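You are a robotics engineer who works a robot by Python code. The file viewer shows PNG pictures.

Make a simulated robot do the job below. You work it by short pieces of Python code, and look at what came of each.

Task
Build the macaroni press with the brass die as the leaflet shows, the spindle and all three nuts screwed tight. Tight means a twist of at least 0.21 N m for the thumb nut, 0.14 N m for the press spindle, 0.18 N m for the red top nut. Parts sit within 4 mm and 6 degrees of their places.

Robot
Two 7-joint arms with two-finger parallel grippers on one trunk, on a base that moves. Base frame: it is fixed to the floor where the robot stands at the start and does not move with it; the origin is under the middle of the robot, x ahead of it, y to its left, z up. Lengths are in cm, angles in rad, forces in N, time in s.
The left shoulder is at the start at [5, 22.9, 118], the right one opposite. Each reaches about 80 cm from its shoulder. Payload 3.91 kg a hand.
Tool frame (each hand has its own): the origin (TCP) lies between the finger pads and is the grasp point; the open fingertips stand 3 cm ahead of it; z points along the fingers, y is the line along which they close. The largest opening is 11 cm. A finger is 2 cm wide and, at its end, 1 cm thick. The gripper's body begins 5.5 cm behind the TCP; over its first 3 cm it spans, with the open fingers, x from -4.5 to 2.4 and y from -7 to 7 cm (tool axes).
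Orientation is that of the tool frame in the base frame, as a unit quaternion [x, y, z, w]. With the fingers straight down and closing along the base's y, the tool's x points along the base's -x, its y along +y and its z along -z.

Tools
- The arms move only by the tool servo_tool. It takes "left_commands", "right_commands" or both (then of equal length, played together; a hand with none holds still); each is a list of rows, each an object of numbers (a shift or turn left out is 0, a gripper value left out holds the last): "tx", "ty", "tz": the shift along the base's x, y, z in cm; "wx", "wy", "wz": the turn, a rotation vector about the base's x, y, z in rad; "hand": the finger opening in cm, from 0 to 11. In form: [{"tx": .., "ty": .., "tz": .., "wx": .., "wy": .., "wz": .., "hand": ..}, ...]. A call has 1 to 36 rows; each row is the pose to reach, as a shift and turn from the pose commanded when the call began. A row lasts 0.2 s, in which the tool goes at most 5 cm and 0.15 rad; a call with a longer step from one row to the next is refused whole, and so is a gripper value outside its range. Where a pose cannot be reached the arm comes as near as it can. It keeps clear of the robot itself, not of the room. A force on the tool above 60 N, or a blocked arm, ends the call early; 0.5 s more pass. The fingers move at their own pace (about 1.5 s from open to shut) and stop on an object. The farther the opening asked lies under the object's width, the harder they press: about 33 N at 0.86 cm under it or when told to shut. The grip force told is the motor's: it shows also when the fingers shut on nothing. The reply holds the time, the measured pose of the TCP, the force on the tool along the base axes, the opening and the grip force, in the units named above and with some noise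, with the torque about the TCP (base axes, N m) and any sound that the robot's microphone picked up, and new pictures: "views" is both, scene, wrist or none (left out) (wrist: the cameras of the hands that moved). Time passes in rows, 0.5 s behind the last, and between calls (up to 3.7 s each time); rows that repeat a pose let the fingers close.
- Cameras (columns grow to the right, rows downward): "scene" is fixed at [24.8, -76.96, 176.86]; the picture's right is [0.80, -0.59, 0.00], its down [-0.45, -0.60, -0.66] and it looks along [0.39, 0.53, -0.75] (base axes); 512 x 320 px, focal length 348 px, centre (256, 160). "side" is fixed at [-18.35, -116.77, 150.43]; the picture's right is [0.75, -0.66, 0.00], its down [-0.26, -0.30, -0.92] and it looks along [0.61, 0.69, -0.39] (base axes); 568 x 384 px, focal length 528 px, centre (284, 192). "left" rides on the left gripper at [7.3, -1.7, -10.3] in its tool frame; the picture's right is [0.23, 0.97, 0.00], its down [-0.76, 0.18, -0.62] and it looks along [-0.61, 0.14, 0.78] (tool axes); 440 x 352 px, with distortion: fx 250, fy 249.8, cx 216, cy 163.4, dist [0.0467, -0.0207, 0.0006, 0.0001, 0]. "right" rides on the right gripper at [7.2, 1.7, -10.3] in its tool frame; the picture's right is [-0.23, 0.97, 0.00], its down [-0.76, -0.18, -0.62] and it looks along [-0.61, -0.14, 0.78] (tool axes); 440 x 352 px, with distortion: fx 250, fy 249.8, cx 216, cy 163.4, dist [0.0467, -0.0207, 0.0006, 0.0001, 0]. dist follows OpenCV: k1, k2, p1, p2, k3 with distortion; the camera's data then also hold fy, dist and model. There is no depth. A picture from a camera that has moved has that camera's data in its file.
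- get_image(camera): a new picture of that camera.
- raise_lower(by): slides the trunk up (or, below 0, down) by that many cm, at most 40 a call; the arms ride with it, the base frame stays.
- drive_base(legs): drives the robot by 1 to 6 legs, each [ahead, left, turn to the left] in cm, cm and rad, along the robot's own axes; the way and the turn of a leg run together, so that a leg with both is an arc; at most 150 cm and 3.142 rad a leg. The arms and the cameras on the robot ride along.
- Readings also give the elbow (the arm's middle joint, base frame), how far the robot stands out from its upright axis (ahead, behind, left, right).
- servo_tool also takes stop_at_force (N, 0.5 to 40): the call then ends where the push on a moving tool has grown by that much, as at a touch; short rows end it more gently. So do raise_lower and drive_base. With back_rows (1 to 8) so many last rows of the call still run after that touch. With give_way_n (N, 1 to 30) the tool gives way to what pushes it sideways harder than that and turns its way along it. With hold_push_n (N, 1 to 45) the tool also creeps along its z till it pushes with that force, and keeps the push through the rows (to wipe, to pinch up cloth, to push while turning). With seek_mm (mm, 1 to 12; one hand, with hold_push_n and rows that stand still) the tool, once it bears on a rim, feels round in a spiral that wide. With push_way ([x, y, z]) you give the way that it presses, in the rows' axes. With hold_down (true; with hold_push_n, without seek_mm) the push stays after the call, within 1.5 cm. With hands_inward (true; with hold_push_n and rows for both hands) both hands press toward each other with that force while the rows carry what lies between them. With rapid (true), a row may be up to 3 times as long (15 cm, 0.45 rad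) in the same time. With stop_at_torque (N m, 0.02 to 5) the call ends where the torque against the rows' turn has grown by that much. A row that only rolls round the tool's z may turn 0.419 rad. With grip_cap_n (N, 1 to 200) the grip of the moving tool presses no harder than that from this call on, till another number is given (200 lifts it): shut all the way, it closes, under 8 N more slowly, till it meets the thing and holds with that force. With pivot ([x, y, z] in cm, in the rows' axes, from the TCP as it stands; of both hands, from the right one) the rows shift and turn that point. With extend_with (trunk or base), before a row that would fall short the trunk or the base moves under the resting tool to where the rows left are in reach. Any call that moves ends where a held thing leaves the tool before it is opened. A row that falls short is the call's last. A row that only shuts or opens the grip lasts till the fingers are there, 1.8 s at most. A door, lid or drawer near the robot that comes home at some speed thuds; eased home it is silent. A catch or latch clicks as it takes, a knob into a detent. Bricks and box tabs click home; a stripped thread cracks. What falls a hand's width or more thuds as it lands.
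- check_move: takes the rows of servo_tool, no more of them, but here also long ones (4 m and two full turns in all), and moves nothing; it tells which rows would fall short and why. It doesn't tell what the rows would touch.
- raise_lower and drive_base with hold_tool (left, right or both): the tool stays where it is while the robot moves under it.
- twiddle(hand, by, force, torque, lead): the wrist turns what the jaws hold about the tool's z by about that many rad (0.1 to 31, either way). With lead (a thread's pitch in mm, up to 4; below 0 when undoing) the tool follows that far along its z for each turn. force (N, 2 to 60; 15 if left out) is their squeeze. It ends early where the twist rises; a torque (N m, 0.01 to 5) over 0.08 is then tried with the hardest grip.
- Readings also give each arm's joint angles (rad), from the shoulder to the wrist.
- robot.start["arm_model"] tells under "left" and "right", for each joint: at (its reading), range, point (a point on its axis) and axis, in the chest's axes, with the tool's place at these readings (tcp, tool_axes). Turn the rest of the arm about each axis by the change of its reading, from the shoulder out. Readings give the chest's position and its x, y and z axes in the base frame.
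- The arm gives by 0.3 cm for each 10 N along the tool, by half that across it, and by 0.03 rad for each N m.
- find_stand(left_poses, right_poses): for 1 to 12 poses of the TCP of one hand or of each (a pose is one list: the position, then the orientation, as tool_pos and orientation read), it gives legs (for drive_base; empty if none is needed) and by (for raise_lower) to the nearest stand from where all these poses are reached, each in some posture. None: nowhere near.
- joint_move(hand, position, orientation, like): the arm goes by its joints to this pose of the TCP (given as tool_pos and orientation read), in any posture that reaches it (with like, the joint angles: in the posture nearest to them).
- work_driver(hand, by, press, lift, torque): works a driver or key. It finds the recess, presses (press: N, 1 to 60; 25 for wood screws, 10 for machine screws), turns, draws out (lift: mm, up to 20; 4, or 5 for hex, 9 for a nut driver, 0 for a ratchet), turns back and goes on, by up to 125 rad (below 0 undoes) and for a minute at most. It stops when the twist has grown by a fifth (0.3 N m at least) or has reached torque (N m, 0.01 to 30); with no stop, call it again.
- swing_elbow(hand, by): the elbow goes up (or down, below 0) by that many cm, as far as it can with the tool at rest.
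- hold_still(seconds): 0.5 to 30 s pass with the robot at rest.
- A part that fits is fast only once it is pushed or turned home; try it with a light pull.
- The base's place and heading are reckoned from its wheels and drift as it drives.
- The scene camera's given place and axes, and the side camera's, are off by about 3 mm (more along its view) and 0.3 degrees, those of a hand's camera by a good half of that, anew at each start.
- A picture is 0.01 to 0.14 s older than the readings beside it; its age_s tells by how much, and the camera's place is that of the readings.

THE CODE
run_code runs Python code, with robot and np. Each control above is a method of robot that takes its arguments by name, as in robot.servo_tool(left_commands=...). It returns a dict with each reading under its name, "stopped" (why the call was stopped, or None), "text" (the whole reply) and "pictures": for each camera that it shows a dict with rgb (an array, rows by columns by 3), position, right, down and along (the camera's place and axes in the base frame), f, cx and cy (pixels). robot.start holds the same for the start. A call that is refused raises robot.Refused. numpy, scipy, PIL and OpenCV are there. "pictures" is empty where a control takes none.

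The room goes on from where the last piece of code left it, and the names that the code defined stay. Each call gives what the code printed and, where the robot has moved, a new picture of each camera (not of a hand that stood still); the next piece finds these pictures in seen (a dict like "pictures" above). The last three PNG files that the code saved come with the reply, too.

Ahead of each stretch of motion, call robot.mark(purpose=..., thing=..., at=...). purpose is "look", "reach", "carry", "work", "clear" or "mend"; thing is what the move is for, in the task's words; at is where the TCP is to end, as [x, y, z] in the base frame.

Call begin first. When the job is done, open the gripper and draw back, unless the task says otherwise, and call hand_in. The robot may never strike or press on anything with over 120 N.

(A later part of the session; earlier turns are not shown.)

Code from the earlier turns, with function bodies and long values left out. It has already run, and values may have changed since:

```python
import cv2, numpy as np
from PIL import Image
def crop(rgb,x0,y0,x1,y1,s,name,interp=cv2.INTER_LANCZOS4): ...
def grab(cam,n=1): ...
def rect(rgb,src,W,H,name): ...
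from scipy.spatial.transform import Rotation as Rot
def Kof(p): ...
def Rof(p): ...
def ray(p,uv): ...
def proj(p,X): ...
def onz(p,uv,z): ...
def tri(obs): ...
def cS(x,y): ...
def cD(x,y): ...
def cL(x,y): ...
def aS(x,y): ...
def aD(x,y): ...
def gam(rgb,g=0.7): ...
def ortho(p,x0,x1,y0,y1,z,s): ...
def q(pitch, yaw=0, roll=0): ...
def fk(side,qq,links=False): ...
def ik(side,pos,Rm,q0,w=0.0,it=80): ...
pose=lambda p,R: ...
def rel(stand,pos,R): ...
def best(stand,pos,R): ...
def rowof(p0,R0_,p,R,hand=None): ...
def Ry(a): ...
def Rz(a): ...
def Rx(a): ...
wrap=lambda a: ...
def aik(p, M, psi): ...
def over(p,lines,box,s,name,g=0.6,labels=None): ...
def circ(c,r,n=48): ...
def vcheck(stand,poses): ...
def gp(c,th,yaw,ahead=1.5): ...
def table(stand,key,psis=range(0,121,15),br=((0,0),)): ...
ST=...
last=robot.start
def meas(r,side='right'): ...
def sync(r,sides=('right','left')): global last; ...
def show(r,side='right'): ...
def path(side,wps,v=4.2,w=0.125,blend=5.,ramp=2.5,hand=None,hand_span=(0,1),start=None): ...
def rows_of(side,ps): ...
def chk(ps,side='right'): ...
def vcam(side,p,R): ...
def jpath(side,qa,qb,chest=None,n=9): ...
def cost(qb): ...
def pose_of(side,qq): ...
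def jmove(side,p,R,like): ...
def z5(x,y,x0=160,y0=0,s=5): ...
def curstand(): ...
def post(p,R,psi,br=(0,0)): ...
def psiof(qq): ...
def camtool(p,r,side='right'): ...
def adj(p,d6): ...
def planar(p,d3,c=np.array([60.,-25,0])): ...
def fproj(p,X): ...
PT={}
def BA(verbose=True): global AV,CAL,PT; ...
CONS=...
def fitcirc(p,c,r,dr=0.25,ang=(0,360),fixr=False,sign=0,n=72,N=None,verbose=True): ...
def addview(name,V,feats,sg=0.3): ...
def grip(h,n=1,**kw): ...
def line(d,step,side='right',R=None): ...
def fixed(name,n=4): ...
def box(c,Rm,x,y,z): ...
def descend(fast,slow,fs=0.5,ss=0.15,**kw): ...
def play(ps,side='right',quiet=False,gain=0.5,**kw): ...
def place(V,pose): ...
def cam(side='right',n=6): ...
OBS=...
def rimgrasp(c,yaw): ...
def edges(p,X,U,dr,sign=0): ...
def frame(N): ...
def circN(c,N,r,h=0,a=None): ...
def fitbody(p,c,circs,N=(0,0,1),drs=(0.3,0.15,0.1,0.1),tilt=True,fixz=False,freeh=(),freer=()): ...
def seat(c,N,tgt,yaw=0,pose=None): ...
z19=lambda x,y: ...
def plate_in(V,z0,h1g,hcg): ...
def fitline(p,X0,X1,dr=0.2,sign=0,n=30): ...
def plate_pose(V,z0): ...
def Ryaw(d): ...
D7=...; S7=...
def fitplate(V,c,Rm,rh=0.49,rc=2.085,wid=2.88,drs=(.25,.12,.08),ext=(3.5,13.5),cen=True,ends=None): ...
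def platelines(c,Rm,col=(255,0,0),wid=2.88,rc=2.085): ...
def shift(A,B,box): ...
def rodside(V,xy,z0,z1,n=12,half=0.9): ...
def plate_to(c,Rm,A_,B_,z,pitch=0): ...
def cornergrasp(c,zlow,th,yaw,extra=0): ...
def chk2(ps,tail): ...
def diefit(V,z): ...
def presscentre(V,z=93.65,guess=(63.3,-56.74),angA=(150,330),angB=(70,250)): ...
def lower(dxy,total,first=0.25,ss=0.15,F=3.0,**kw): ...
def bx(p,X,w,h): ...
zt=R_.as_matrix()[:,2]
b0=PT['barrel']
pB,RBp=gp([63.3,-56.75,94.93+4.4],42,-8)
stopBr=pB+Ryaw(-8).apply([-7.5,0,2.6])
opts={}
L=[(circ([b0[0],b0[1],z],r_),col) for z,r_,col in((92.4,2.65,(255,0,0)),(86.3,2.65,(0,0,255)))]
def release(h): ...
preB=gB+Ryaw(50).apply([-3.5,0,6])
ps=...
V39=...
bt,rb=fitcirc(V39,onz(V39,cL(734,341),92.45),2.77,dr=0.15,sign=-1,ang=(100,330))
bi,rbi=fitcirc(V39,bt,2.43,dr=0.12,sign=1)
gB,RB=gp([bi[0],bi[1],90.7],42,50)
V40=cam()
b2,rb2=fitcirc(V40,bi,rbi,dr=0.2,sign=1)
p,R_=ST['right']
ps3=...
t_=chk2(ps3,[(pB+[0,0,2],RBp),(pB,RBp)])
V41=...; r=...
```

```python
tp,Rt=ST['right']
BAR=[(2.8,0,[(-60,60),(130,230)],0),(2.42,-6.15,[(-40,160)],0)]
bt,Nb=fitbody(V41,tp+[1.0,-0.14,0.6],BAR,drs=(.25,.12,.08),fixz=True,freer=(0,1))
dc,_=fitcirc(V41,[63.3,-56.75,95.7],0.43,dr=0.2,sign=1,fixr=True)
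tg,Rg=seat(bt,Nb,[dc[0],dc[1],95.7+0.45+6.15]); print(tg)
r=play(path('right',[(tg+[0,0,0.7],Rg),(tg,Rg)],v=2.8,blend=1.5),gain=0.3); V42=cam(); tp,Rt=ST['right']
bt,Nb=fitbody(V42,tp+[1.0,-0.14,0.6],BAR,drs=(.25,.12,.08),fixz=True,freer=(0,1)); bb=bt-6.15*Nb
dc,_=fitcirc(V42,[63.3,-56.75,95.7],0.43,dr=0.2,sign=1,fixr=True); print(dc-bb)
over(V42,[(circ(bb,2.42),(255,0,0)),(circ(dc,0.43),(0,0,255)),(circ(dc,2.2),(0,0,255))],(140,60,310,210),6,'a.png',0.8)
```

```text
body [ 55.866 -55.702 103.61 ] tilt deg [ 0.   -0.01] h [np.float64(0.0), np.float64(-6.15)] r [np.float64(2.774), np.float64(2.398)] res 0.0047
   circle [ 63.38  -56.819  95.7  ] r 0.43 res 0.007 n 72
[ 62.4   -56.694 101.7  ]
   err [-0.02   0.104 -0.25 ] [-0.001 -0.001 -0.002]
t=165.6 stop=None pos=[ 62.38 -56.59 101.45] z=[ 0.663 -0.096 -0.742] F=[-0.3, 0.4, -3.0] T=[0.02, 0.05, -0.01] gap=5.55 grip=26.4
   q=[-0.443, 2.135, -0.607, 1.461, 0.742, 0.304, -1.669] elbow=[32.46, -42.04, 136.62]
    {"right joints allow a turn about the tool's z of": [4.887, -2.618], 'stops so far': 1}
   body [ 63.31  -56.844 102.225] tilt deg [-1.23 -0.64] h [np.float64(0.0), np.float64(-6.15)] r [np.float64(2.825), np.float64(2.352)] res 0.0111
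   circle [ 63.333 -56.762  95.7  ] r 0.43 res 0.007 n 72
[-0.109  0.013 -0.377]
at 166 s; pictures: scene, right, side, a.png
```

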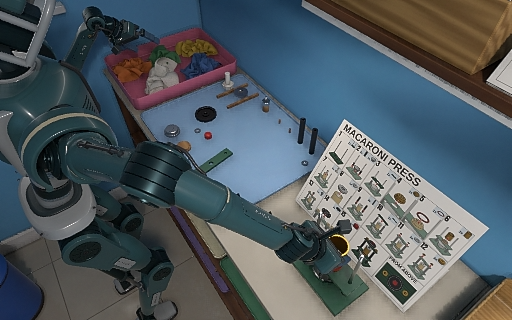

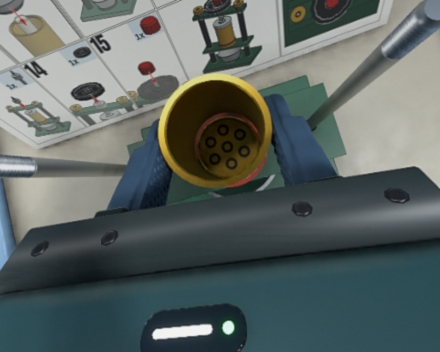

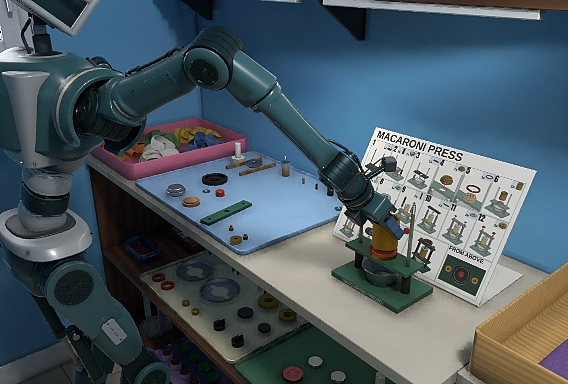

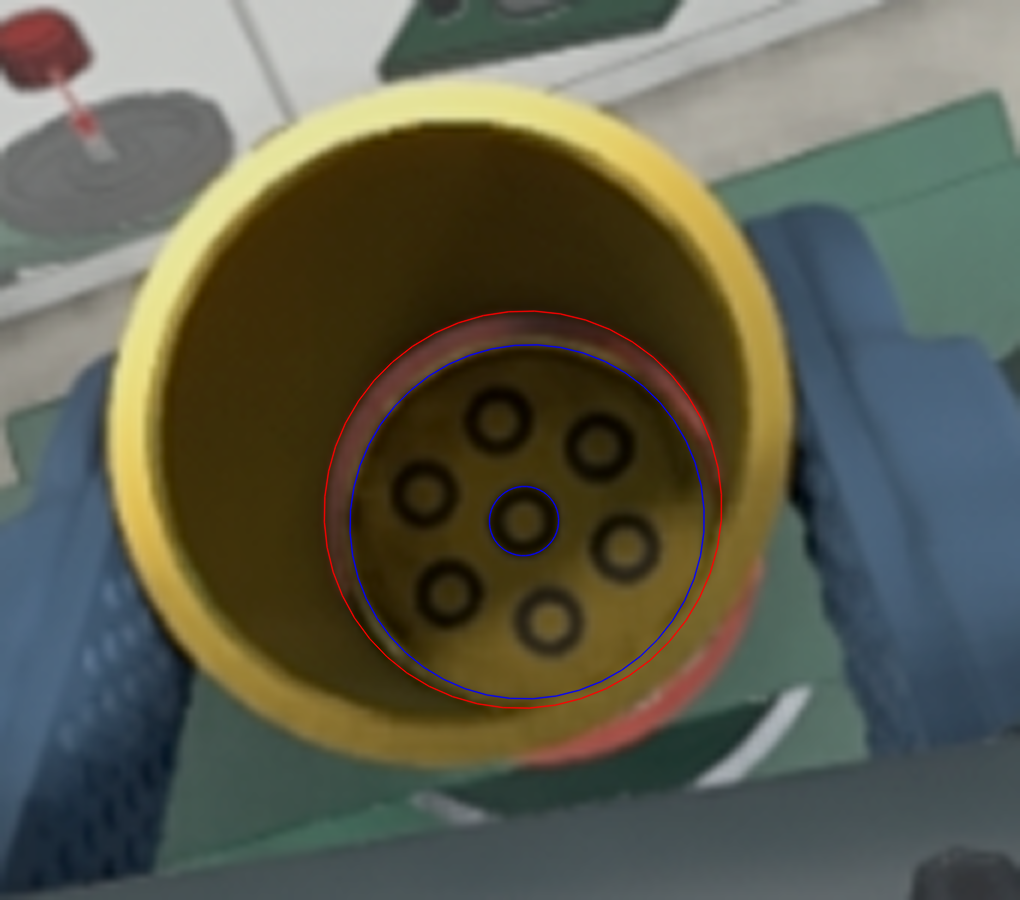

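```python
r=lower([-0.05,0.02],1.8,first=0.15,ss=0.14,F=7); V43=cam(); print('barrel foot z',r['right_tool_pos'][2]+0.6-6.15)
crop(gam(V43['rgb'],0.7),140,60,310,210,6,'a.png'); crop(gam(grab('side',4)['rgb'],0.8),350,215,420,280,14,'b.png')
```

```text
t=168.6 stop=stopped in row 13 (right hand): the force on the tool changed by as much as was asked; the commanded pose now lies on the row's line, as far along as the tool got pos=[ 62.19 -56.7  100.61] z=[ 0.662 -0.096 -0.744] F=[0.5, -0.7, 1.1] T=[0.0, -0.02, -0.01] gap=5.55 grip=26.5
   q=[-0.454, 2.103, -0.586, 1.45, 0.728, 0.286, -1.681] elbow=[32.1, -42.25, 135.75]
    {"right joints allow a turn about the tool's z of": [5.061, -2.618], 'stops so far': 1, 'stopped in row 13 (right hand)': "the force on the tool changed by as much as was asked; the commanded pose now lies on the row's line, as far along as the tool got"}
barrel foot z 95.05999999999999
at 169 s; pictures: scene, right, side, a.png, b.png
```

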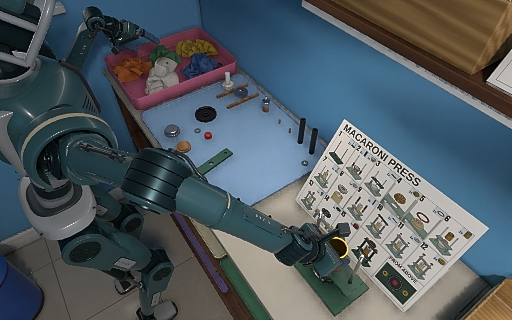

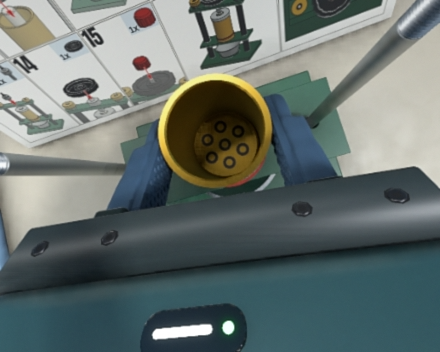

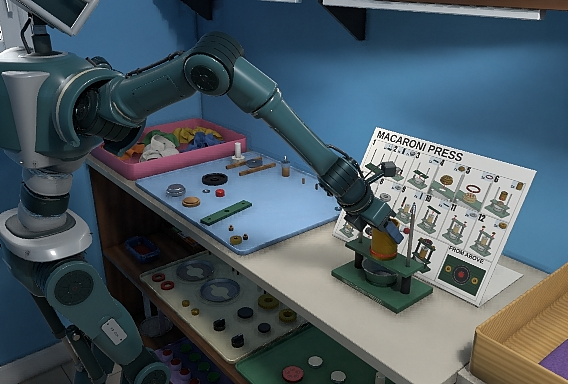

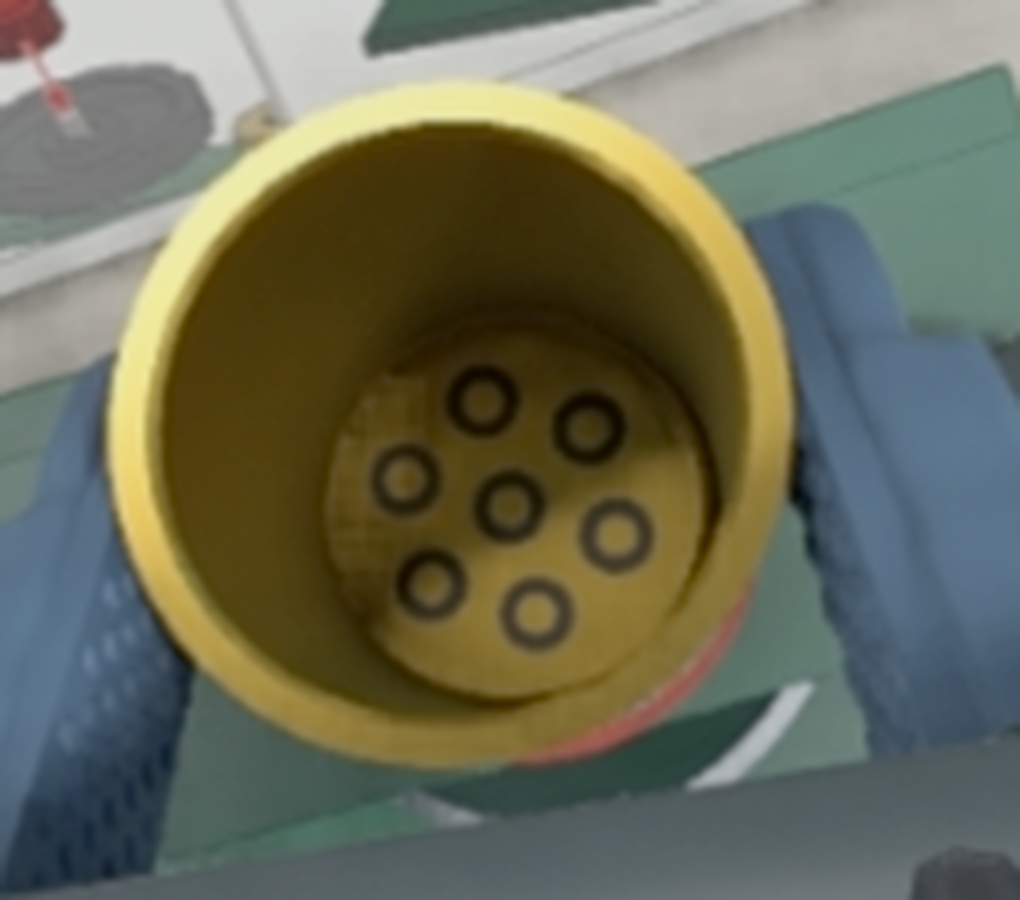

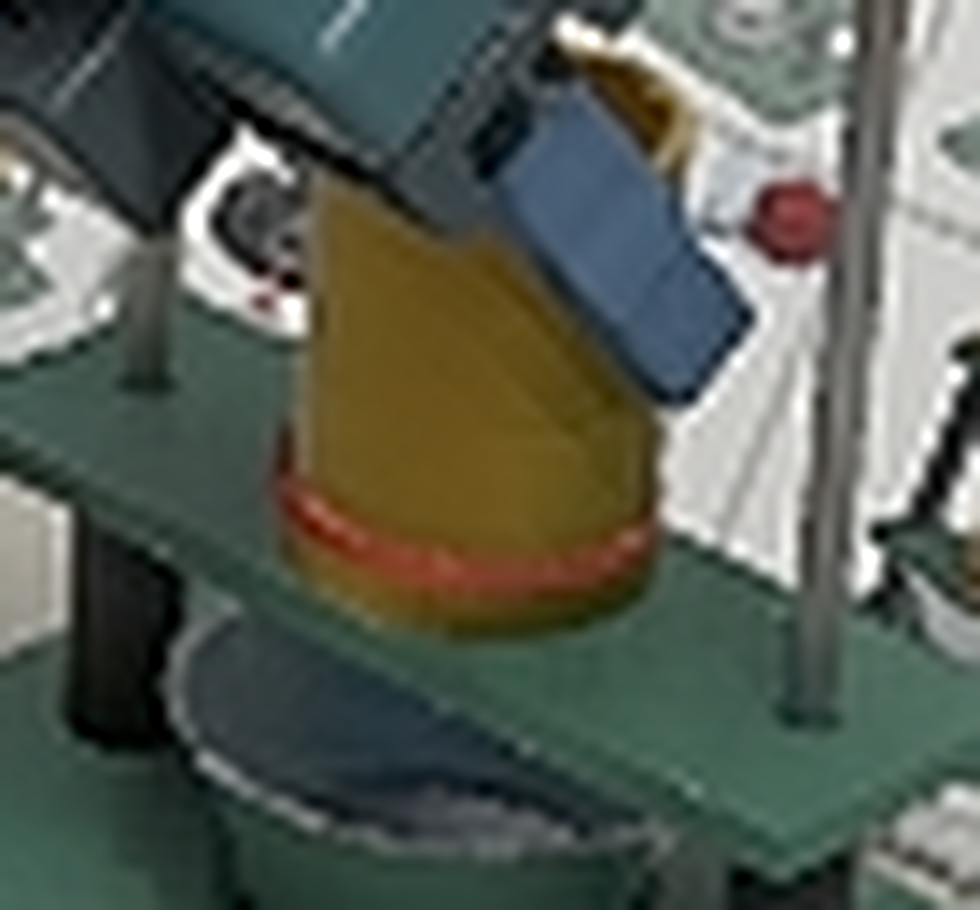

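```python
keyT={'piston':cornergrasp([87.7,27.4],91.7,40,42),'lid':cornergrasp([89,20],86.7,40,20),'ctr_hi':cornergrasp([63.3,-56.8],107.5,40,-15),'ctr':cornergrasp([63.3,-56.8],101.2,40,-15),
'l1':gp([90.3,-15.5,96],45,10),'l2':gp([90,-21.7,96],45,10),'A_hi':gp([63.6,-50.2,118],45,-30),'B_hi':gp([63.1,-63.4,118],45,-30),'B_lo':gp([63.1,-63.4,103.3],45,-30),
'bar':([58.7,-5.6,89.4],q(0,9,180)),'bar2':([63.3,-56.8,112],q(0,-92,180)),'w1':([63.4,11.8,89.4],q(0,40,180)),'w2':([84.8,-24.2,89.4],q(0,0,180)),'nut1':([50.5,-21,89.4],q(0,20,180)),'nut2':([91.8,-26.9,89.4],q(0,0,180)),
'rodA':([63.6,-50.2,111],q(0,-30,180)),'rodB':([63.1,-63.4,111],q(0,-30,180)),'spin':([91.1,5.8,93],q(0,20,180)),'sp_pl':([63.3,-56.8,114],q(0,-40,180)),'wheel':([70.6,17.4,89.4],q(0,40,180))}
for st in((17.5,6,22,123),(17.3,-1,42,123)): table(st,keyT,psis=range(0,166,15),br=((0,0),(1,0)))
```

```text
(17.5, 6, 22, 123) sh [ 31. -13. 123.] psi: [0, 15, 30, 45, 60, 75, 90, 105, 120, 135, 150, 165]
piston  s0+ j5  j5  0.2 0.4 0.5 0.5 0.6 0.5 0.4 0.2 j3  j3  | s1+ j2  j2  j2  j1  j1  j1  j1  j1  j2  j2  j2  j2 
lid     s0+ j5  j5  j5  0.1 0.2 0.4 0.5 0.6 0.4 0.2 j3  j3  | s1+ j2  j2  j1  j1  j1  j1  j1  j1  j1  j2  j2  j2 
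ctr_hi  s0+ 0.1 0.2 0.4 0.4 0.1 j1  j1  j1  j1  j1  j1  j1  | s1+ j1  j1  0.3 0.3 0.3 0.3 0.3 0.2 0.2 0.2 0.2 0.2
ctr     s0+ 0.2 0.3 0.5 0.5 0.2 j1  j1  j1  j1  j1  j1  j1  | s1+ j1  j1  0.1 0.2 0.2 0.2 0.3 0.3 0.3 0.3 0.3 0.3
l1      s0+ j5  0.1 0.2 0.3 0.4 0.5 0.6 0.6 0.2 j3  j3  j3  | s1+ j1  j1  j1  j1  j1  j1  j1  j1  j1  0.1 0.1 j5 
l2      s0+ j5  0.2 0.3 0.4 0.5 0.6 0.7 0.7 0.1 j3  j3  j3  | s1+ j1  j1  j1  j1  j1  j1  j1  j1  j1  0.1 j5  0.1
A_hi    s0+ j6  j6  0.2 0.3 j1  j1  j1  j1  j1  j1  j1  j1  | s1+ j1  j1  0.2 0.3 0.3 0.3 0.2 0.1 0.1 j2  j2  j2 
B_hi    s0+ 0.2 0.3 0.4 0.2 j1  j1  j1  j1  j1  j1  j1  j1  | s1+ j1  0.1 0.4 0.4 0.4 0.4 0.3 0.3 0.2 0.2 0.1 0.1
B_lo    s0+ 0.1 0.3 0.5 0.5 0.2 j1  j1  j1  j1  j1  j1  j1  | s1+ j1  j1  0.2 0.2 0.2 0.3 0.3 0.3 0.4 0.4 0.4 0.4
bar     s0+ j5  j6  j6  0.1 0.2 0.4 0.4 0.4 0.1 j3  j3  j3  | s1+ j1  j1  j1  j1  j1  j1  j1  j1  j1  j1  j2  j2 
bar2    s0+ j5  j6  j6  j6  0.1 j1  j1  j1  j1  j1  j1  j1  | s1+ j1  j1  j1  j6  0.1 0.2 0.3 0.4 0.6 0.5 0.4 0.4
w1      s0+ j5  j6  j6  0.1 0.3 0.5 0.7 0.6 0.3 0.1 j3  j3  | s1+ j2  j1  j1  j1  j1  j1  j1  j1  j1  j2  j2  j2 
w2      s0+ j5  j5  0.2 0.4 0.5 0.6 0.7 0.8 0.5 0.1 j3  j3  | s1+ j1  j1  j1  j1  j1  j1  j1  j1  j1  j1  j1  j1 
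nut1    s0+ j5  j6  j6  0.1 0.1 0.1 0.1 j1  j1  j1  j3  j3  | s1+ j2  j2  j2  j2  j3  j3  j3  0.1 0.1 0.1 0.1 0.1
nut2    
rodA    s0+ j6  j6  j6  j6  j6  j1  j1  j1  j1  j1  j1  j1  | s1+ j1  j1  j6  j6  j6  0.2 0.3 0.5 0.5 0.4 0.3 0.2
rodB    s0+ j5  j5  0.1 0.1 j1  j1  j1  j1  j1  j1  j1  0.1 | s1+ j1  j1  j1  j1  0.2 0.3 0.3 0.4 0.5 0.5 0.5 0.5
spin    
sp_pl   s0+ j5  j6  j6  j6  j1  j1  j1  j1  j1  j1  j1  j1  | s1+ j1  j1  j1  j6  j6  0.1 0.3 0.4 0.5 0.5 0.4 0.3
wheel   s0+ j5  j5  0.2 0.3 0.4 0.5 0.7 0.7 0.4 0.2 j3  j3  | s1+ j2  j2  j1  j1  j1  j1  j1  j1  j1  j2  j2  j2 
(17.3, -1, 42, 123) sh [ 36. -15. 123.] psi: [0, 15, 30, 45, 60, 75, 90, 105, 120, 135, 150, 165]
piston  s0+ j5  j5  0.1 0.3 0.4 0.6 0.7 0.7 0.4 0.1 j3  j3  | s1+ j1  j1  j1  j1  j1  j1  j1  j1  j1  j1  j2  j2 
lid     s0+ j5  j5  j5  j5  0.1 0.3 0.4 0.5 0.4 0.1 j3  j3  | s1+ j1  j1  j1  j1  j1  j1  j1  j1  j1  j1  j1  j2 
ctr_hi  s0+ j6  0.1 0.3 0.2 j1  j1  j1  j1  j1  j1  j1  j1  | s1+ j6  j2  j2  j2  j2  j2  j2  j2  j2  j2  j2  j2 
ctr     s0+ 0.1 0.3 0.4 0.3 0.1 j1  j1  j1  j1  j1  j1  j1  | s1+ j2  j2  j2  j2  j2  j2  j2  j2  j2  j2  j2  0.1
l1      s0+ j5  j5  0.1 0.2 0.3 0.4 0.4 j1  j3  j3  j3  j3  | s1+ j1  j1  j1  j3  j3  j3  j3  0.4 0.3 0.2 j5  j5 
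l2      s0+ j5  0.1 0.3 0.4 0.4 0.5 0.2 j1  j1  j1  j5  j7  | s1+ j1  j1  j1  0.1 j3  0.1 0.2 0.5 0.4 0.2 j5  j7 
A_hi    s0+ j6  j6  0.1 0.1 j1  j1  j1  j1  j1  j1  j1  j1  | s1+ j6  j6  j2  j2  j2  j2  j2  j2  j2  j2  j2  j2 
B_hi    s0+ 0.1 0.2 0.2 j1  j1  j1  j1  j1  j1  j1  j1  j1  | s1+ 0.1 0.2 0.1 j2  j2  j2  j2  j2  j2  j2  j2  j2 
B_lo    s0+ 0.2 0.4 0.5 0.3 0.1 j1  j1  j1  j1  j1  j1  j1  | s1+ j2  j2  j2  j2  j2  j2  j2  j2  j2  j2  j2  0.1
bar     s0+ j5  j6  j6  0.1 0.2 0.2 0.2 0.2 j3  j3  j3  j3  | s1+ j2  j2  j3  j3  j3  j3  j1  j1  0.1 0.2 0.2 j2 
bar2    s0+ j6  j6  j6  j6  j1  j1  j1  j1  j1  j1  j1  j1  | s1+ j6  j6  j6  j6  j6  0.1 0.2 0.1 0.1 0.1 0.1 0.1
w1      s0+ j5  j6  j6  0.1 0.3 0.5 0.7 0.6 0.3 j3  j3  j3  | s1+ j2  j1  j1  j1  j1  j1  j1  j1  j1  j1  j2  j2 
w2      s0+ j5  j5  0.2 0.3 0.4 0.5 0.7 0.8 j3  j3  j3  j3  | s1+ j1  j1  j1  j1  j1  j3  j1  j1  j1  0.3 0.3 0.2
nut1    s0+ j5  j6  j4  j4  j4  j4  j1  j1  j1  j1  j1  j4  | s1+ j2  j2  j2  j2  j2  j2  j4  j4  j4  j4  j4  j4 
nut2    s0+ j5  j5  0.2 0.4 0.5 0.6 0.7 0.7 0.6 0.2 j3  j3  | s1+ j1  j1  j1  j1  j1  j1  j1  j1  j1  j1  j1  j1 
rodA    s0+ j6  j6  j6  j6  j1  j1  j1  j1  j1  j1  j1  j1  | s1+ j6  j6  j6  j6  j6  0.1 0.1 0.1 0.1 j2  j2  j2 
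rodB    s0+ j5  j6  j6  j1  j1  j1  j1  j1  j1  j1  j1  j1  | s1+ j5  j6  j6  j6  0.1 0.2 0.3 0.3 0.3 0.3 0.3 0.3
spin    s0+ j5  j5  0.2 0.4 0.5 0.5 0.6 0.6 0.5 0.2 j3  j3  | s1+ j1  j1  j1  j1  j1  j1  j1  j1  j1  j1  j1  j1 
sp_pl   s0+ j6  j6  j6  j6  j1  j1  j1  j1  j1  j1  j1  j1  | s1+ j6  j6  j6  j6  j6  0.1 0.2 0.1 0.1 0.1 0.1 0.1
wheel   s0+ j5  j5  0.1 0.2 0.3 0.5 0.7 0.7 0.4 0.1 j3  j3  | s1+ j2  j1  j1  j1  j1  j1  j1  j1  j1  j1  j2  j2
at 169 s; pictures: none, as the robot has not moved
```

```python
def rotbase(p,R,d,c=None):
    c=np.r_[last['chest position'][:2],0] if c is None else c
    return c+Ryaw(d).apply(np.array(p,float)-c),Ryaw(d)*R
pl,Rl=meas(last,'left'); print('left after turn',rotbase(pl,Rl,21)[0],rotbase(vcam('left',pl,Rl)['position'],Rl,21)[0],rotbase(last['left_elbow'],Rl,21)[0])
robot.mark(purpose='clear',thing='brass barrel on the seal',at=[56,-55.7,105])
r=release(7.2); V44=cam()
p,R_=ST['right']; zt=R_.as_matrix()[:,2]
gI,RI=cornergrasp([87.7,27.4],91.8,40,40); preI=gI+Ryaw(40).apply([-3.5,0,6.5])
pre0,Rp0=rotbase(preI,RI,-20); print(pre0)
ps=path('right',[(p-6*zt+[-2.5,0,0],R_),([56,-38,104],q(41,0,180)),([68,-15,102],q(40,12,180)),(pre0,Rp0)],blend=[3,8,8],hand=3.6,hand_span=(0.4,1))
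t_=chk2(ps,[rotbase(gI,RI,-20)]); print(len(ps),t_)
if t_.startswith('every'):
    robot.mark(purpose='reach',thing='white piston',at=list(gI))
    r=play(ps); V45=cam(); print(psiof(r['right_joint angles']))
    crop(gam(V45['rgb'],0.8),0,0,440,220,3.4,'a.png')
```

```text
left after turn [ 45.312  57.038 108.43 ] [ 38.289  47.261 112.595] [13.026 50.708 99.51 ]
t=169.1 stop=None pos=[ 62.19 -56.7  100.61] z=[ 0.662 -0.096 -0.744] F=[0.1, 0.4, 0.7] T=[0.01, 0.02, -0.02] gap=7.23 grip=0.1
   q=[-0.454, 2.103, -0.586, 1.45, 0.728, 0.288, -1.679] elbow=[32.1, -42.25, 135.75]
    {"right joints allow a turn about the tool's z of": [5.061, -2.618], 'stops so far': 1}
[ 85.873   0.688 101.279]
21 every row is in reach
   err [ 0.137  0.152 -0.209] [-0.001 -0.003  0.001]
t=175.1 stop=None pos=[ 86.01   0.84 101.07] z=[ 0.606  0.22  -0.765] F=[0.2, 0.6, 0.1] T=[-0.03, 0.03, 0.0] gap=3.62 grip=0.1
   q=[1.244, 0.351, -1.236, 1.18, 0.874, -1.021, -2.621] elbow=[52.09, -23.65, 114.16]
    {"right joints allow a turn about the tool's z of": [5.585, -0.524], 'stops so far': 1}
70.03892564666016
at 175 s; pictures: scene, right, side, a.png
```

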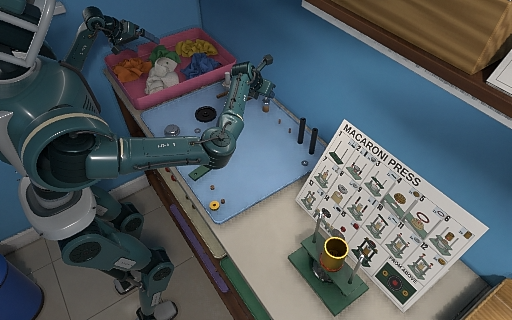

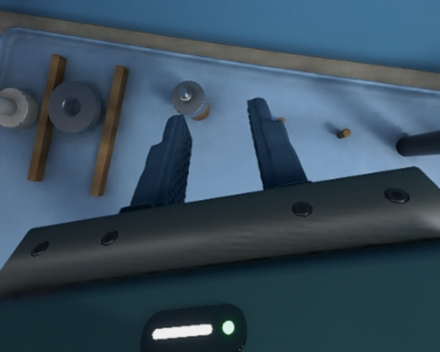

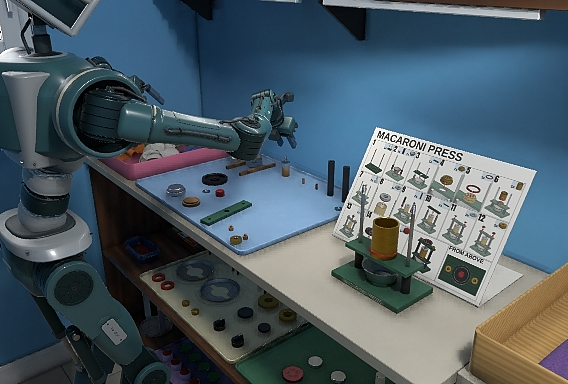

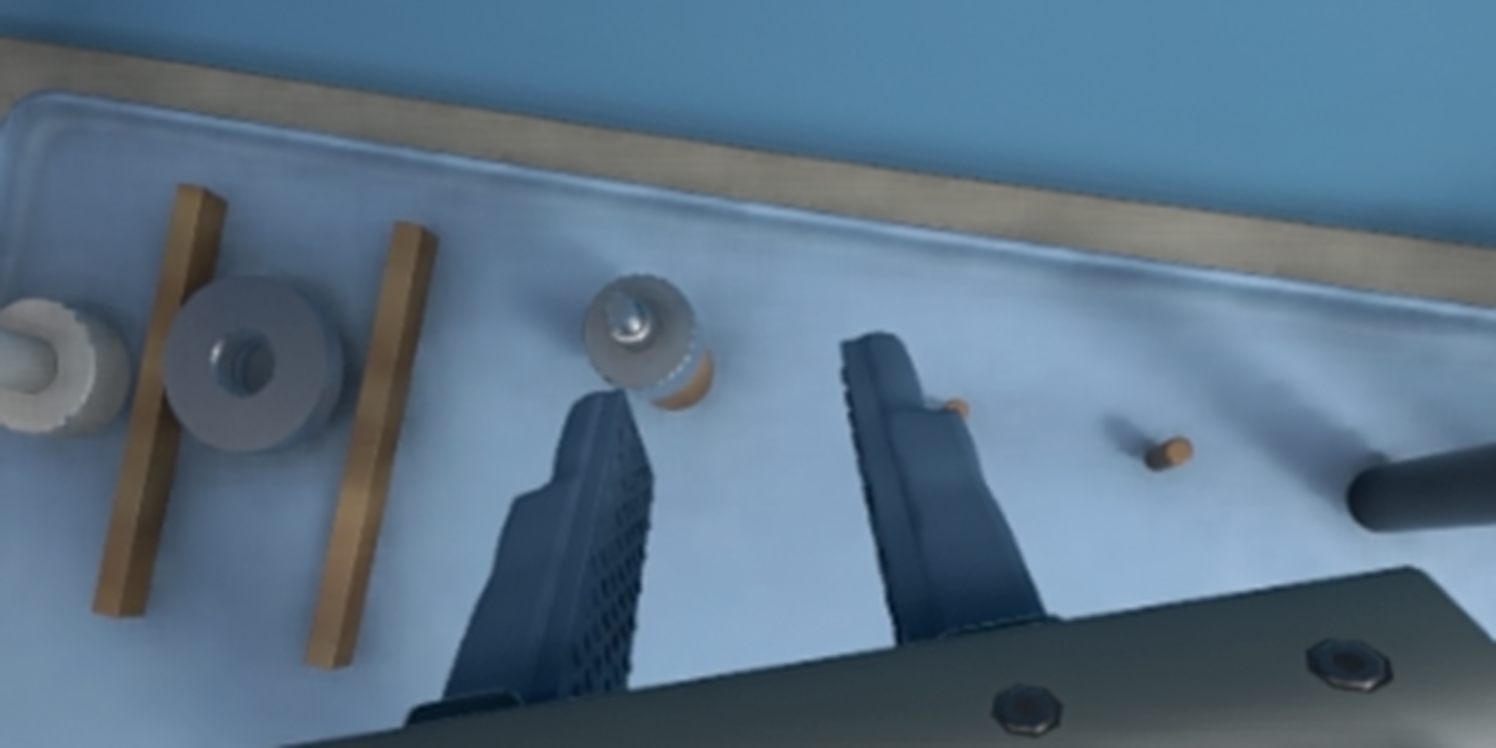

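```python
r=robot.drive_base(legs=[[0,0,0.349]]); sync(r); show(r); print(r['robot x, y, heading'],r['chest position'],r['stands out'])
V46=cam(); crop(gam(V46['rgb'],0.8),0,0,440,220,3.4,'a.png')
```

```text
t=176.7 stop=None pos=[ 84.4   23.81 101.15] z=[ 0.501  0.41  -0.762] F=[0.2, -0.1, 0.4] T=[0.02, 0.01, 0.02] gap=3.62 grip=0.2
   q=[1.244, 0.353, -1.236, 1.183, 0.871, -1.019, -2.618] elbow=[60.35, -10.37, 114.42]
    {'stops so far': 1}
[17.86, 7.51, 0.365] [17.91, 7.43, 123.06] [71.4, 29.5, 48.7, 39.1]
at 177 s; pictures: scene, right, left, side, a.png
```

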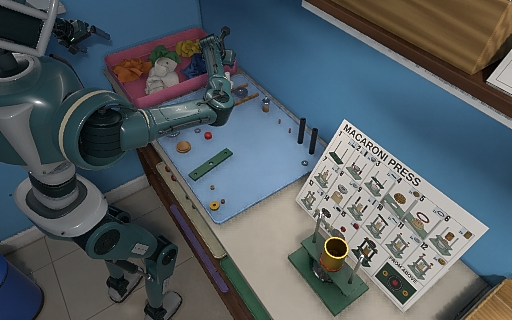

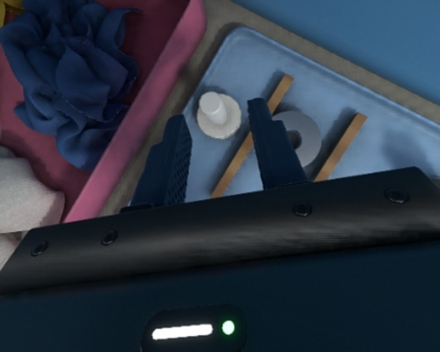

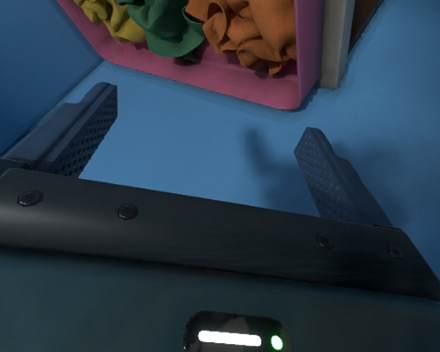

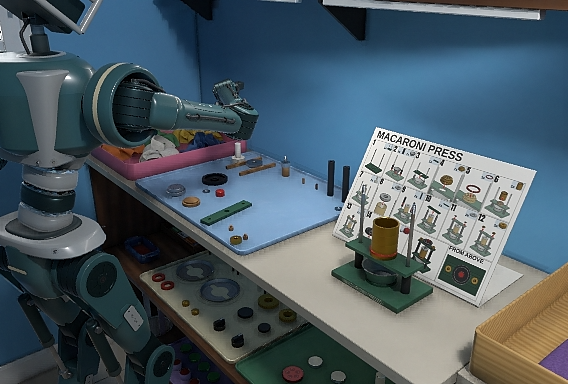

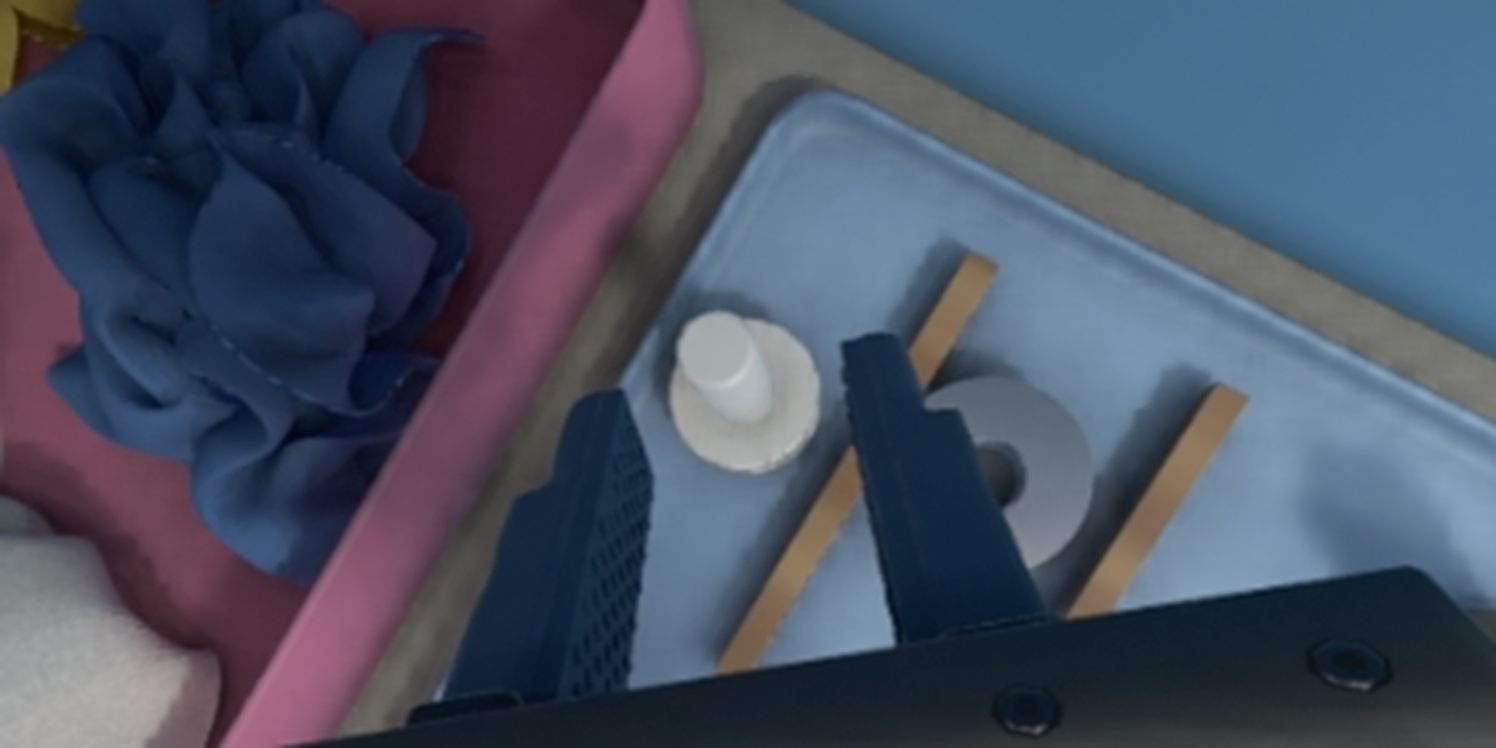

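```python
addview('V45',V45,{'r1far_l':cL(179,184),'r1far_r':cL(207,187),'r2far_l':cL(396,222),'r2far_r':cL(423,224),'r1near_l':cL(93,609),'r2near_l':cL(308,662),'r2near_r':cL(334,667),'lid':cL(243,361),'spindle':cL(617,303)},0.4)
OBS+=[(k,'V1',uv,0.5) for k,uv in {'r1far_l':cL(7,129),'r2far_l':cL(175,139),'r2far_r':cL(199,140),'r2near_l':cL(126,495),'r2near_r':cL(148,499)}.items()]
addview('V39',V39,{'r1near_l':cL(1169,70),'r2near_l':cL(1436,261),'r2near_r':cL(1468,287)},0.5)
CURST=2
addview('V46',V46,{'r1far_l':cL(972,251),'r1far_r':cL(998,266),'r2far_l':cL(1219,382),'r2far_r':cL(1249,398),'piston':cL(713,347),'lid':cL(992,474)},0.4)
CONS+=[lambda D:np.array([D[k][2]-D['r2far_l'][2] for k in('r1far_l','r1far_r','r2far_r','r1near_l','r2near_l','r2near_r')])/.05]
BA()
for k in PT:
    if k[:2] in('r1','r2') or k in('lid','piston','spindle','rodLtop','rodRtop','l1','l2'): print(k,PT[k].round(2))
pt_,rp=fitcirc(V46,onz(V46,cL(713,347),PT['piston'][2]),0.95,dr=0.15,ang=(-60,200))
for z in (87.4,87.7,88.0): fitcirc(V46,[pt_[0],pt_[1],z],2.3,dr=0.2,ang=(150,400))
A45=AV['V45']; ld=PT['lid']
lc,lr=fitcirc(A45,ld,2.8,dr=0.25,ang=(0,180)); fitcirc(A45,ld,1.05,dr=0.15)
L=[(circ(ld,lr),(255,0,0)),(circ(ld-[0,0,0.8],lr),(0,255,0)),(circ(np.r_[ld[:2],86.3],2.3),(0,0,255))]
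Image.fromarray(np.hstack([over(A45,L,(35,70,115,150),7,None,0.6),over(AV['D'],L,bx(AV['D'],ld,28,28),20,None,0.8),over(AV['V1'],L,(0,45,62,107),9.033,None,0.6)])).save('a.png')
```

```text
scene [ 0.093 -0.086  0.306  0.001 -0.    -0.004]
side [ 0.001  0.138  0.012 -0.003  0.     0.001]
left [ 0.058  0.018  0.078  0.001 -0.001  0.   ]
right [-0.145  0.062  0.01  -0.001 -0.002 -0.   ]
st0 [-0.13  -0.013 -0.   ]
st1 [-0.192  0.063 -0.   ]
rms 0.49128443128427224
  outlier c1 R2 [-0.1  1. ]
l1 [ 90.05 -15.46  97.38]
l2 [ 89.82 -21.67  97.38]
lid [88.82 20.09 87.86]
piston [87.56 27.91 92.97]
r1far_l [94.5  23.87 87.4 ]
r1far_r [94.5  22.93 87.33]
r1near_l [79.62 24.43 87.38]
r2far_l [94.2  15.85 87.37]
r2far_r [94.2  14.9  87.35]
r2near_l [79.31 16.37 87.39]
r2near_r [79.26 15.42 87.35]
rodLtop [ 63.41 -50.17 107.62]
rodRtop [ 62.9  -63.36 107.63]
spindle [91.    6.06 92.96]
   circle [87.569 27.64  92.971] r 0.97 res 0.016 n 52
   circle [87.63  27.726 87.4  ] r 2.341 res 0.015 n 50
   circle [87.593 27.66  87.7  ] r 2.315 res 0.015 n 50
   circle [87.557 27.592 88.   ] r 2.289 res 0.015 n 50
   circle [88.738 20.093 87.865] r 2.949 res 0.011 n 36
   circle [88.702 20.002 87.865] r 1.05 res 0.025 n 72
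at 177 s; pictures: a.png
```

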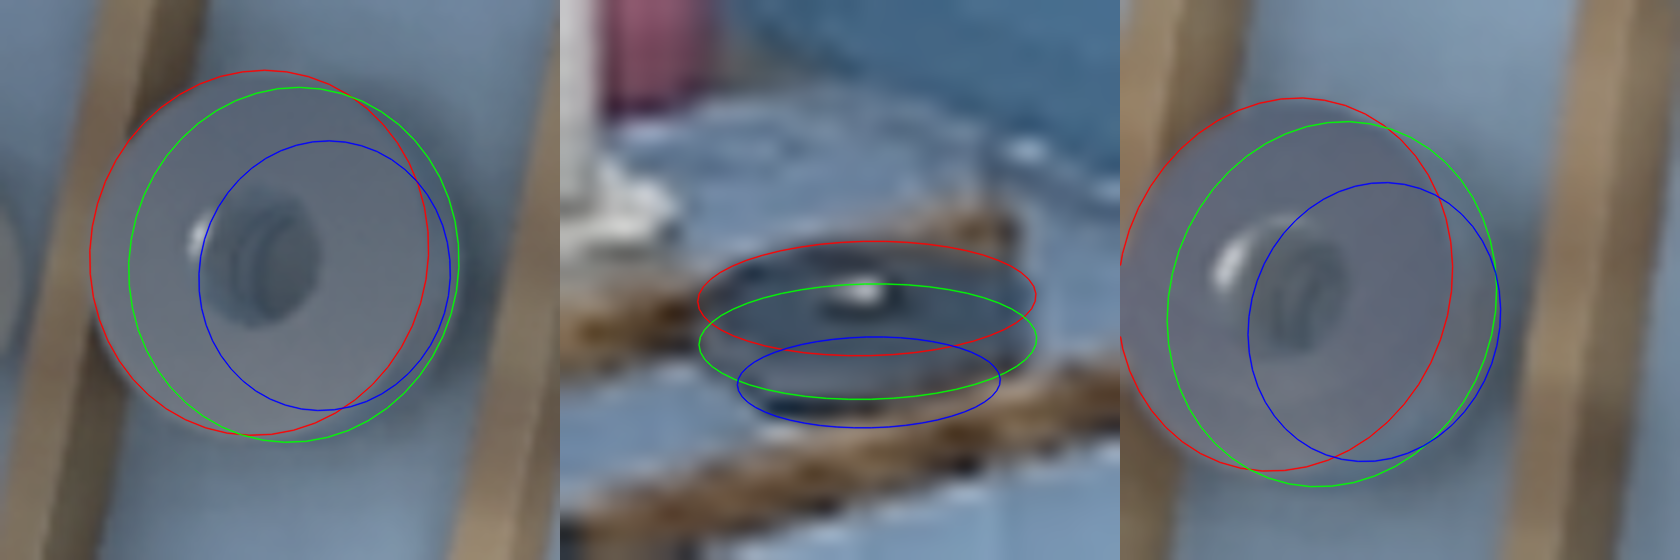

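```python
gI,RI=cornergrasp(pt_,91.7,40,39.5)
CEN=np.array([63.12,-56.72])
pI,RIp=cornergrasp(CEN,91.7+(95.7-86.3),40,-12); hiI=pI+[0,0,5.45+0.6]; stopI=hiI+Ryaw(-12).apply([-6.5,0,1.0])
ps1=path('right',[(gI+Ryaw(39).apply([-0.8,0,2]),RI),(gI,RI)],v=2.6,blend=2,hand=3.2)
def carryI(p,R_): return path('right',[(p+[0,0,6],R_),([72,-8,106],q(40,12,180)),([56,-40,112],q(40,-6,180)),(stopI,RIp)],blend=[3,10,8],v=4.2,start=(p,R_))
print(stopI,chk2(ps1+carryI(gI,RI),[(hiI,RIp),(pI,RIp)]))
```

```text
[ 55.594 -55.12  111.129] right hand would fall short: row 27, 28, 29, 30, 31, 32, 33 (row 27: joint 2, 7 at its end (1 is at the shoulder); short by 1.2 cm and 0.0 rad; anothe
at 177 s; pictures: scene, side
```

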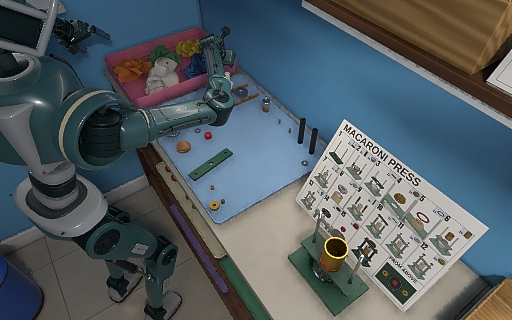

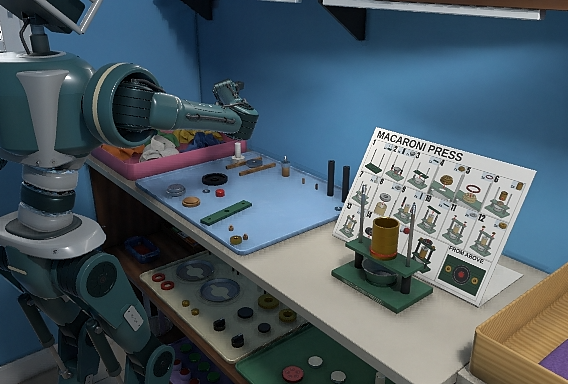

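```python
good=[]
for ywp in (-12,-22,-32):
    pI,RIp=cornergrasp(CEN,101.1,40,ywp); hiI=pI+[0,0,6.05]; stopI=hiI+Ryaw(ywp).apply([-6.5,0,1.0])
    for nm_,mid in {'a':[([72,-8,106],q(40,12,180)),([57,-38,112],q(40,ywp+5,180))],'b':[([72,-8,104],q(40,0,180)),([58,-36,111],q(40,ywp-15,180))],'c':[([76,-8,100],q(55,20,180)),([60,-36,108],q(52,ywp+10,180))],'d':[([74,-6,100],q(40,15,180)),([58,-38,106],q(40,ywp,180))]}.items():
        ps3=path('right',[(gI+[0,0,6],RI)]+mid+[(stopI,RIp)],blend=[3,10,8],start=(gI,RI))
        t_=chk2(ps1+ps3,[(hiI,RIp),(pI,RIp),(pI+Ryaw(ywp).apply([-6,0,5]),RIp)]); print(ywp,nm_,len(ps3),t_[:120])
        if t_.startswith('every'): good.append((ywp,nm_,mid))
```

```text
-12 a 25 right hand would fall short: row 28, 29, 30, 31, 32, 33, 34 (row 28: joint 2, 7 at its end (1 is at the shoulder); short
-12 b 25 right hand would fall short: row 29, 30, 31, 32, 33, 34 (row 29: joint 2, 7 at its end (1 is at the shoulder); short by 
-12 c 25 every row is in reach
-12 d 25 every row is in reach
-22 a 25 every row is in reach
-22 b 25 every row is in reach
-22 c 25 every row is in reach
-22 d 25 every row is in reach
-32 a 25 every row is in reach
-32 b 25 every row is in reach
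-32 c 25 every row is in reach
-32 d 25 every row is in reach
at 177 s; pictures: scene, side
```

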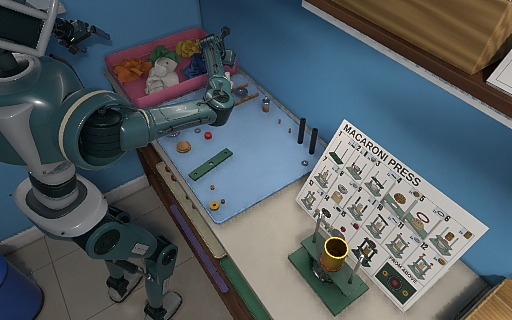

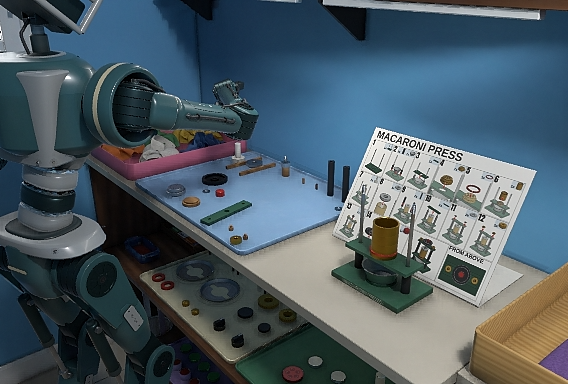

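```python
ywp=-22; pI,RIp=cornergrasp(CEN,101.1,40,ywp); hiI=pI+[0,0,6.05]; stopI=hiI+Ryaw(ywp).apply([-6.5,0,1.0])
r=play(ps1,gain=0.3); r=grip(0.9); V47=cam(); p,R_=ST['right']
a,_=fitcirc(V47,pt_,0.97,dr=0.2,ang=(-60,140)); print(a-p)
ps3=path('right',[(p+[0,0,6],R_),([72,-8,106],q(40,12,180)),([57,-38,112],q(40,ywp+5,180)),(stopI,RIp)],blend=[3,10,8],v=4.0)
t_=chk2(ps3,[(hiI,RIp),(pI,RIp)]); print(t_)
if 1.6<r['right_finger_gap']<2.1 and t_.startswith('every'):
    robot.mark(purpose='carry',thing='white piston into the barrel',at=list(pI))
    r=play(ps3,gain=0.3); V48=cam(); print(psiof(r['right_joint angles']))
    Image.fromarray(np.hstack([over(V47,[],(150,30,290,210),5,None,0.7),over(V48,[(circ(np.r_[CEN,101.15],2.8),(255,0,0))],(150,30,290,210),5,None,0.8)])).save('a.png')
```

```text
err [0.042 0.29  0.071] [ 0.    -0.004  0.   ]
t=178.2 stop=None pos=[86.69 27.17 94.75] z=[ 0.499  0.409 -0.764] F=[-0.8, -0.1, -0.3] T=[0.01, 0.05, -0.03] gap=3.21 grip=0.0
   q=[1.201, 0.157, -1.251, 0.806, 0.883, -0.829, -2.754] elbow=[58.89, -4.37, 112.44]
    {"right joints allow a turn about the tool's z of": [6.283, -0.349], 'stops so far': 1}
t=178.9 stop=None pos=[86.68 27.18 94.74] z=[ 0.499  0.409 -0.764] F=[0.0, -0.1, -0.6] T=[-0.02, -0.01, 0.04] gap=1.86 grip=32.8
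   q=[1.201, 0.157, -1.251, 0.806, 0.883, -0.829, -2.754] elbow=[58.89, -4.37, 112.44]
    {"right joints allow a turn about the tool's z of": [6.283, -0.349], 'stops so far': 1}
   circle [87.624 27.716 92.971] r 0.897 res 0.021 n 40
[ 0.963  0.749 -1.729]
every row is in reach
   err [ 0.064 -0.032  0.121] [0.    0.004 0.003]
t=184.6 stop=None pos=[ 56.05 -53.87 111.25] z=[ 0.594 -0.239 -0.768] F=[0.7, -0.3, 0.2] T=[-0.01, 0.04, -0.01] gap=1.84 grip=31.9
   q=[1.333, 2.496, -1.489, 1.852, 1.637, -0.773, -2.991] elbow=[16.5, -39.04, 128.75]
    {"right joints allow a turn about the tool's z of": [6.283, 0.0], 'stops so far': 1}
100.76886037000097
at 185 s; pictures: scene, right, side, a.png
```

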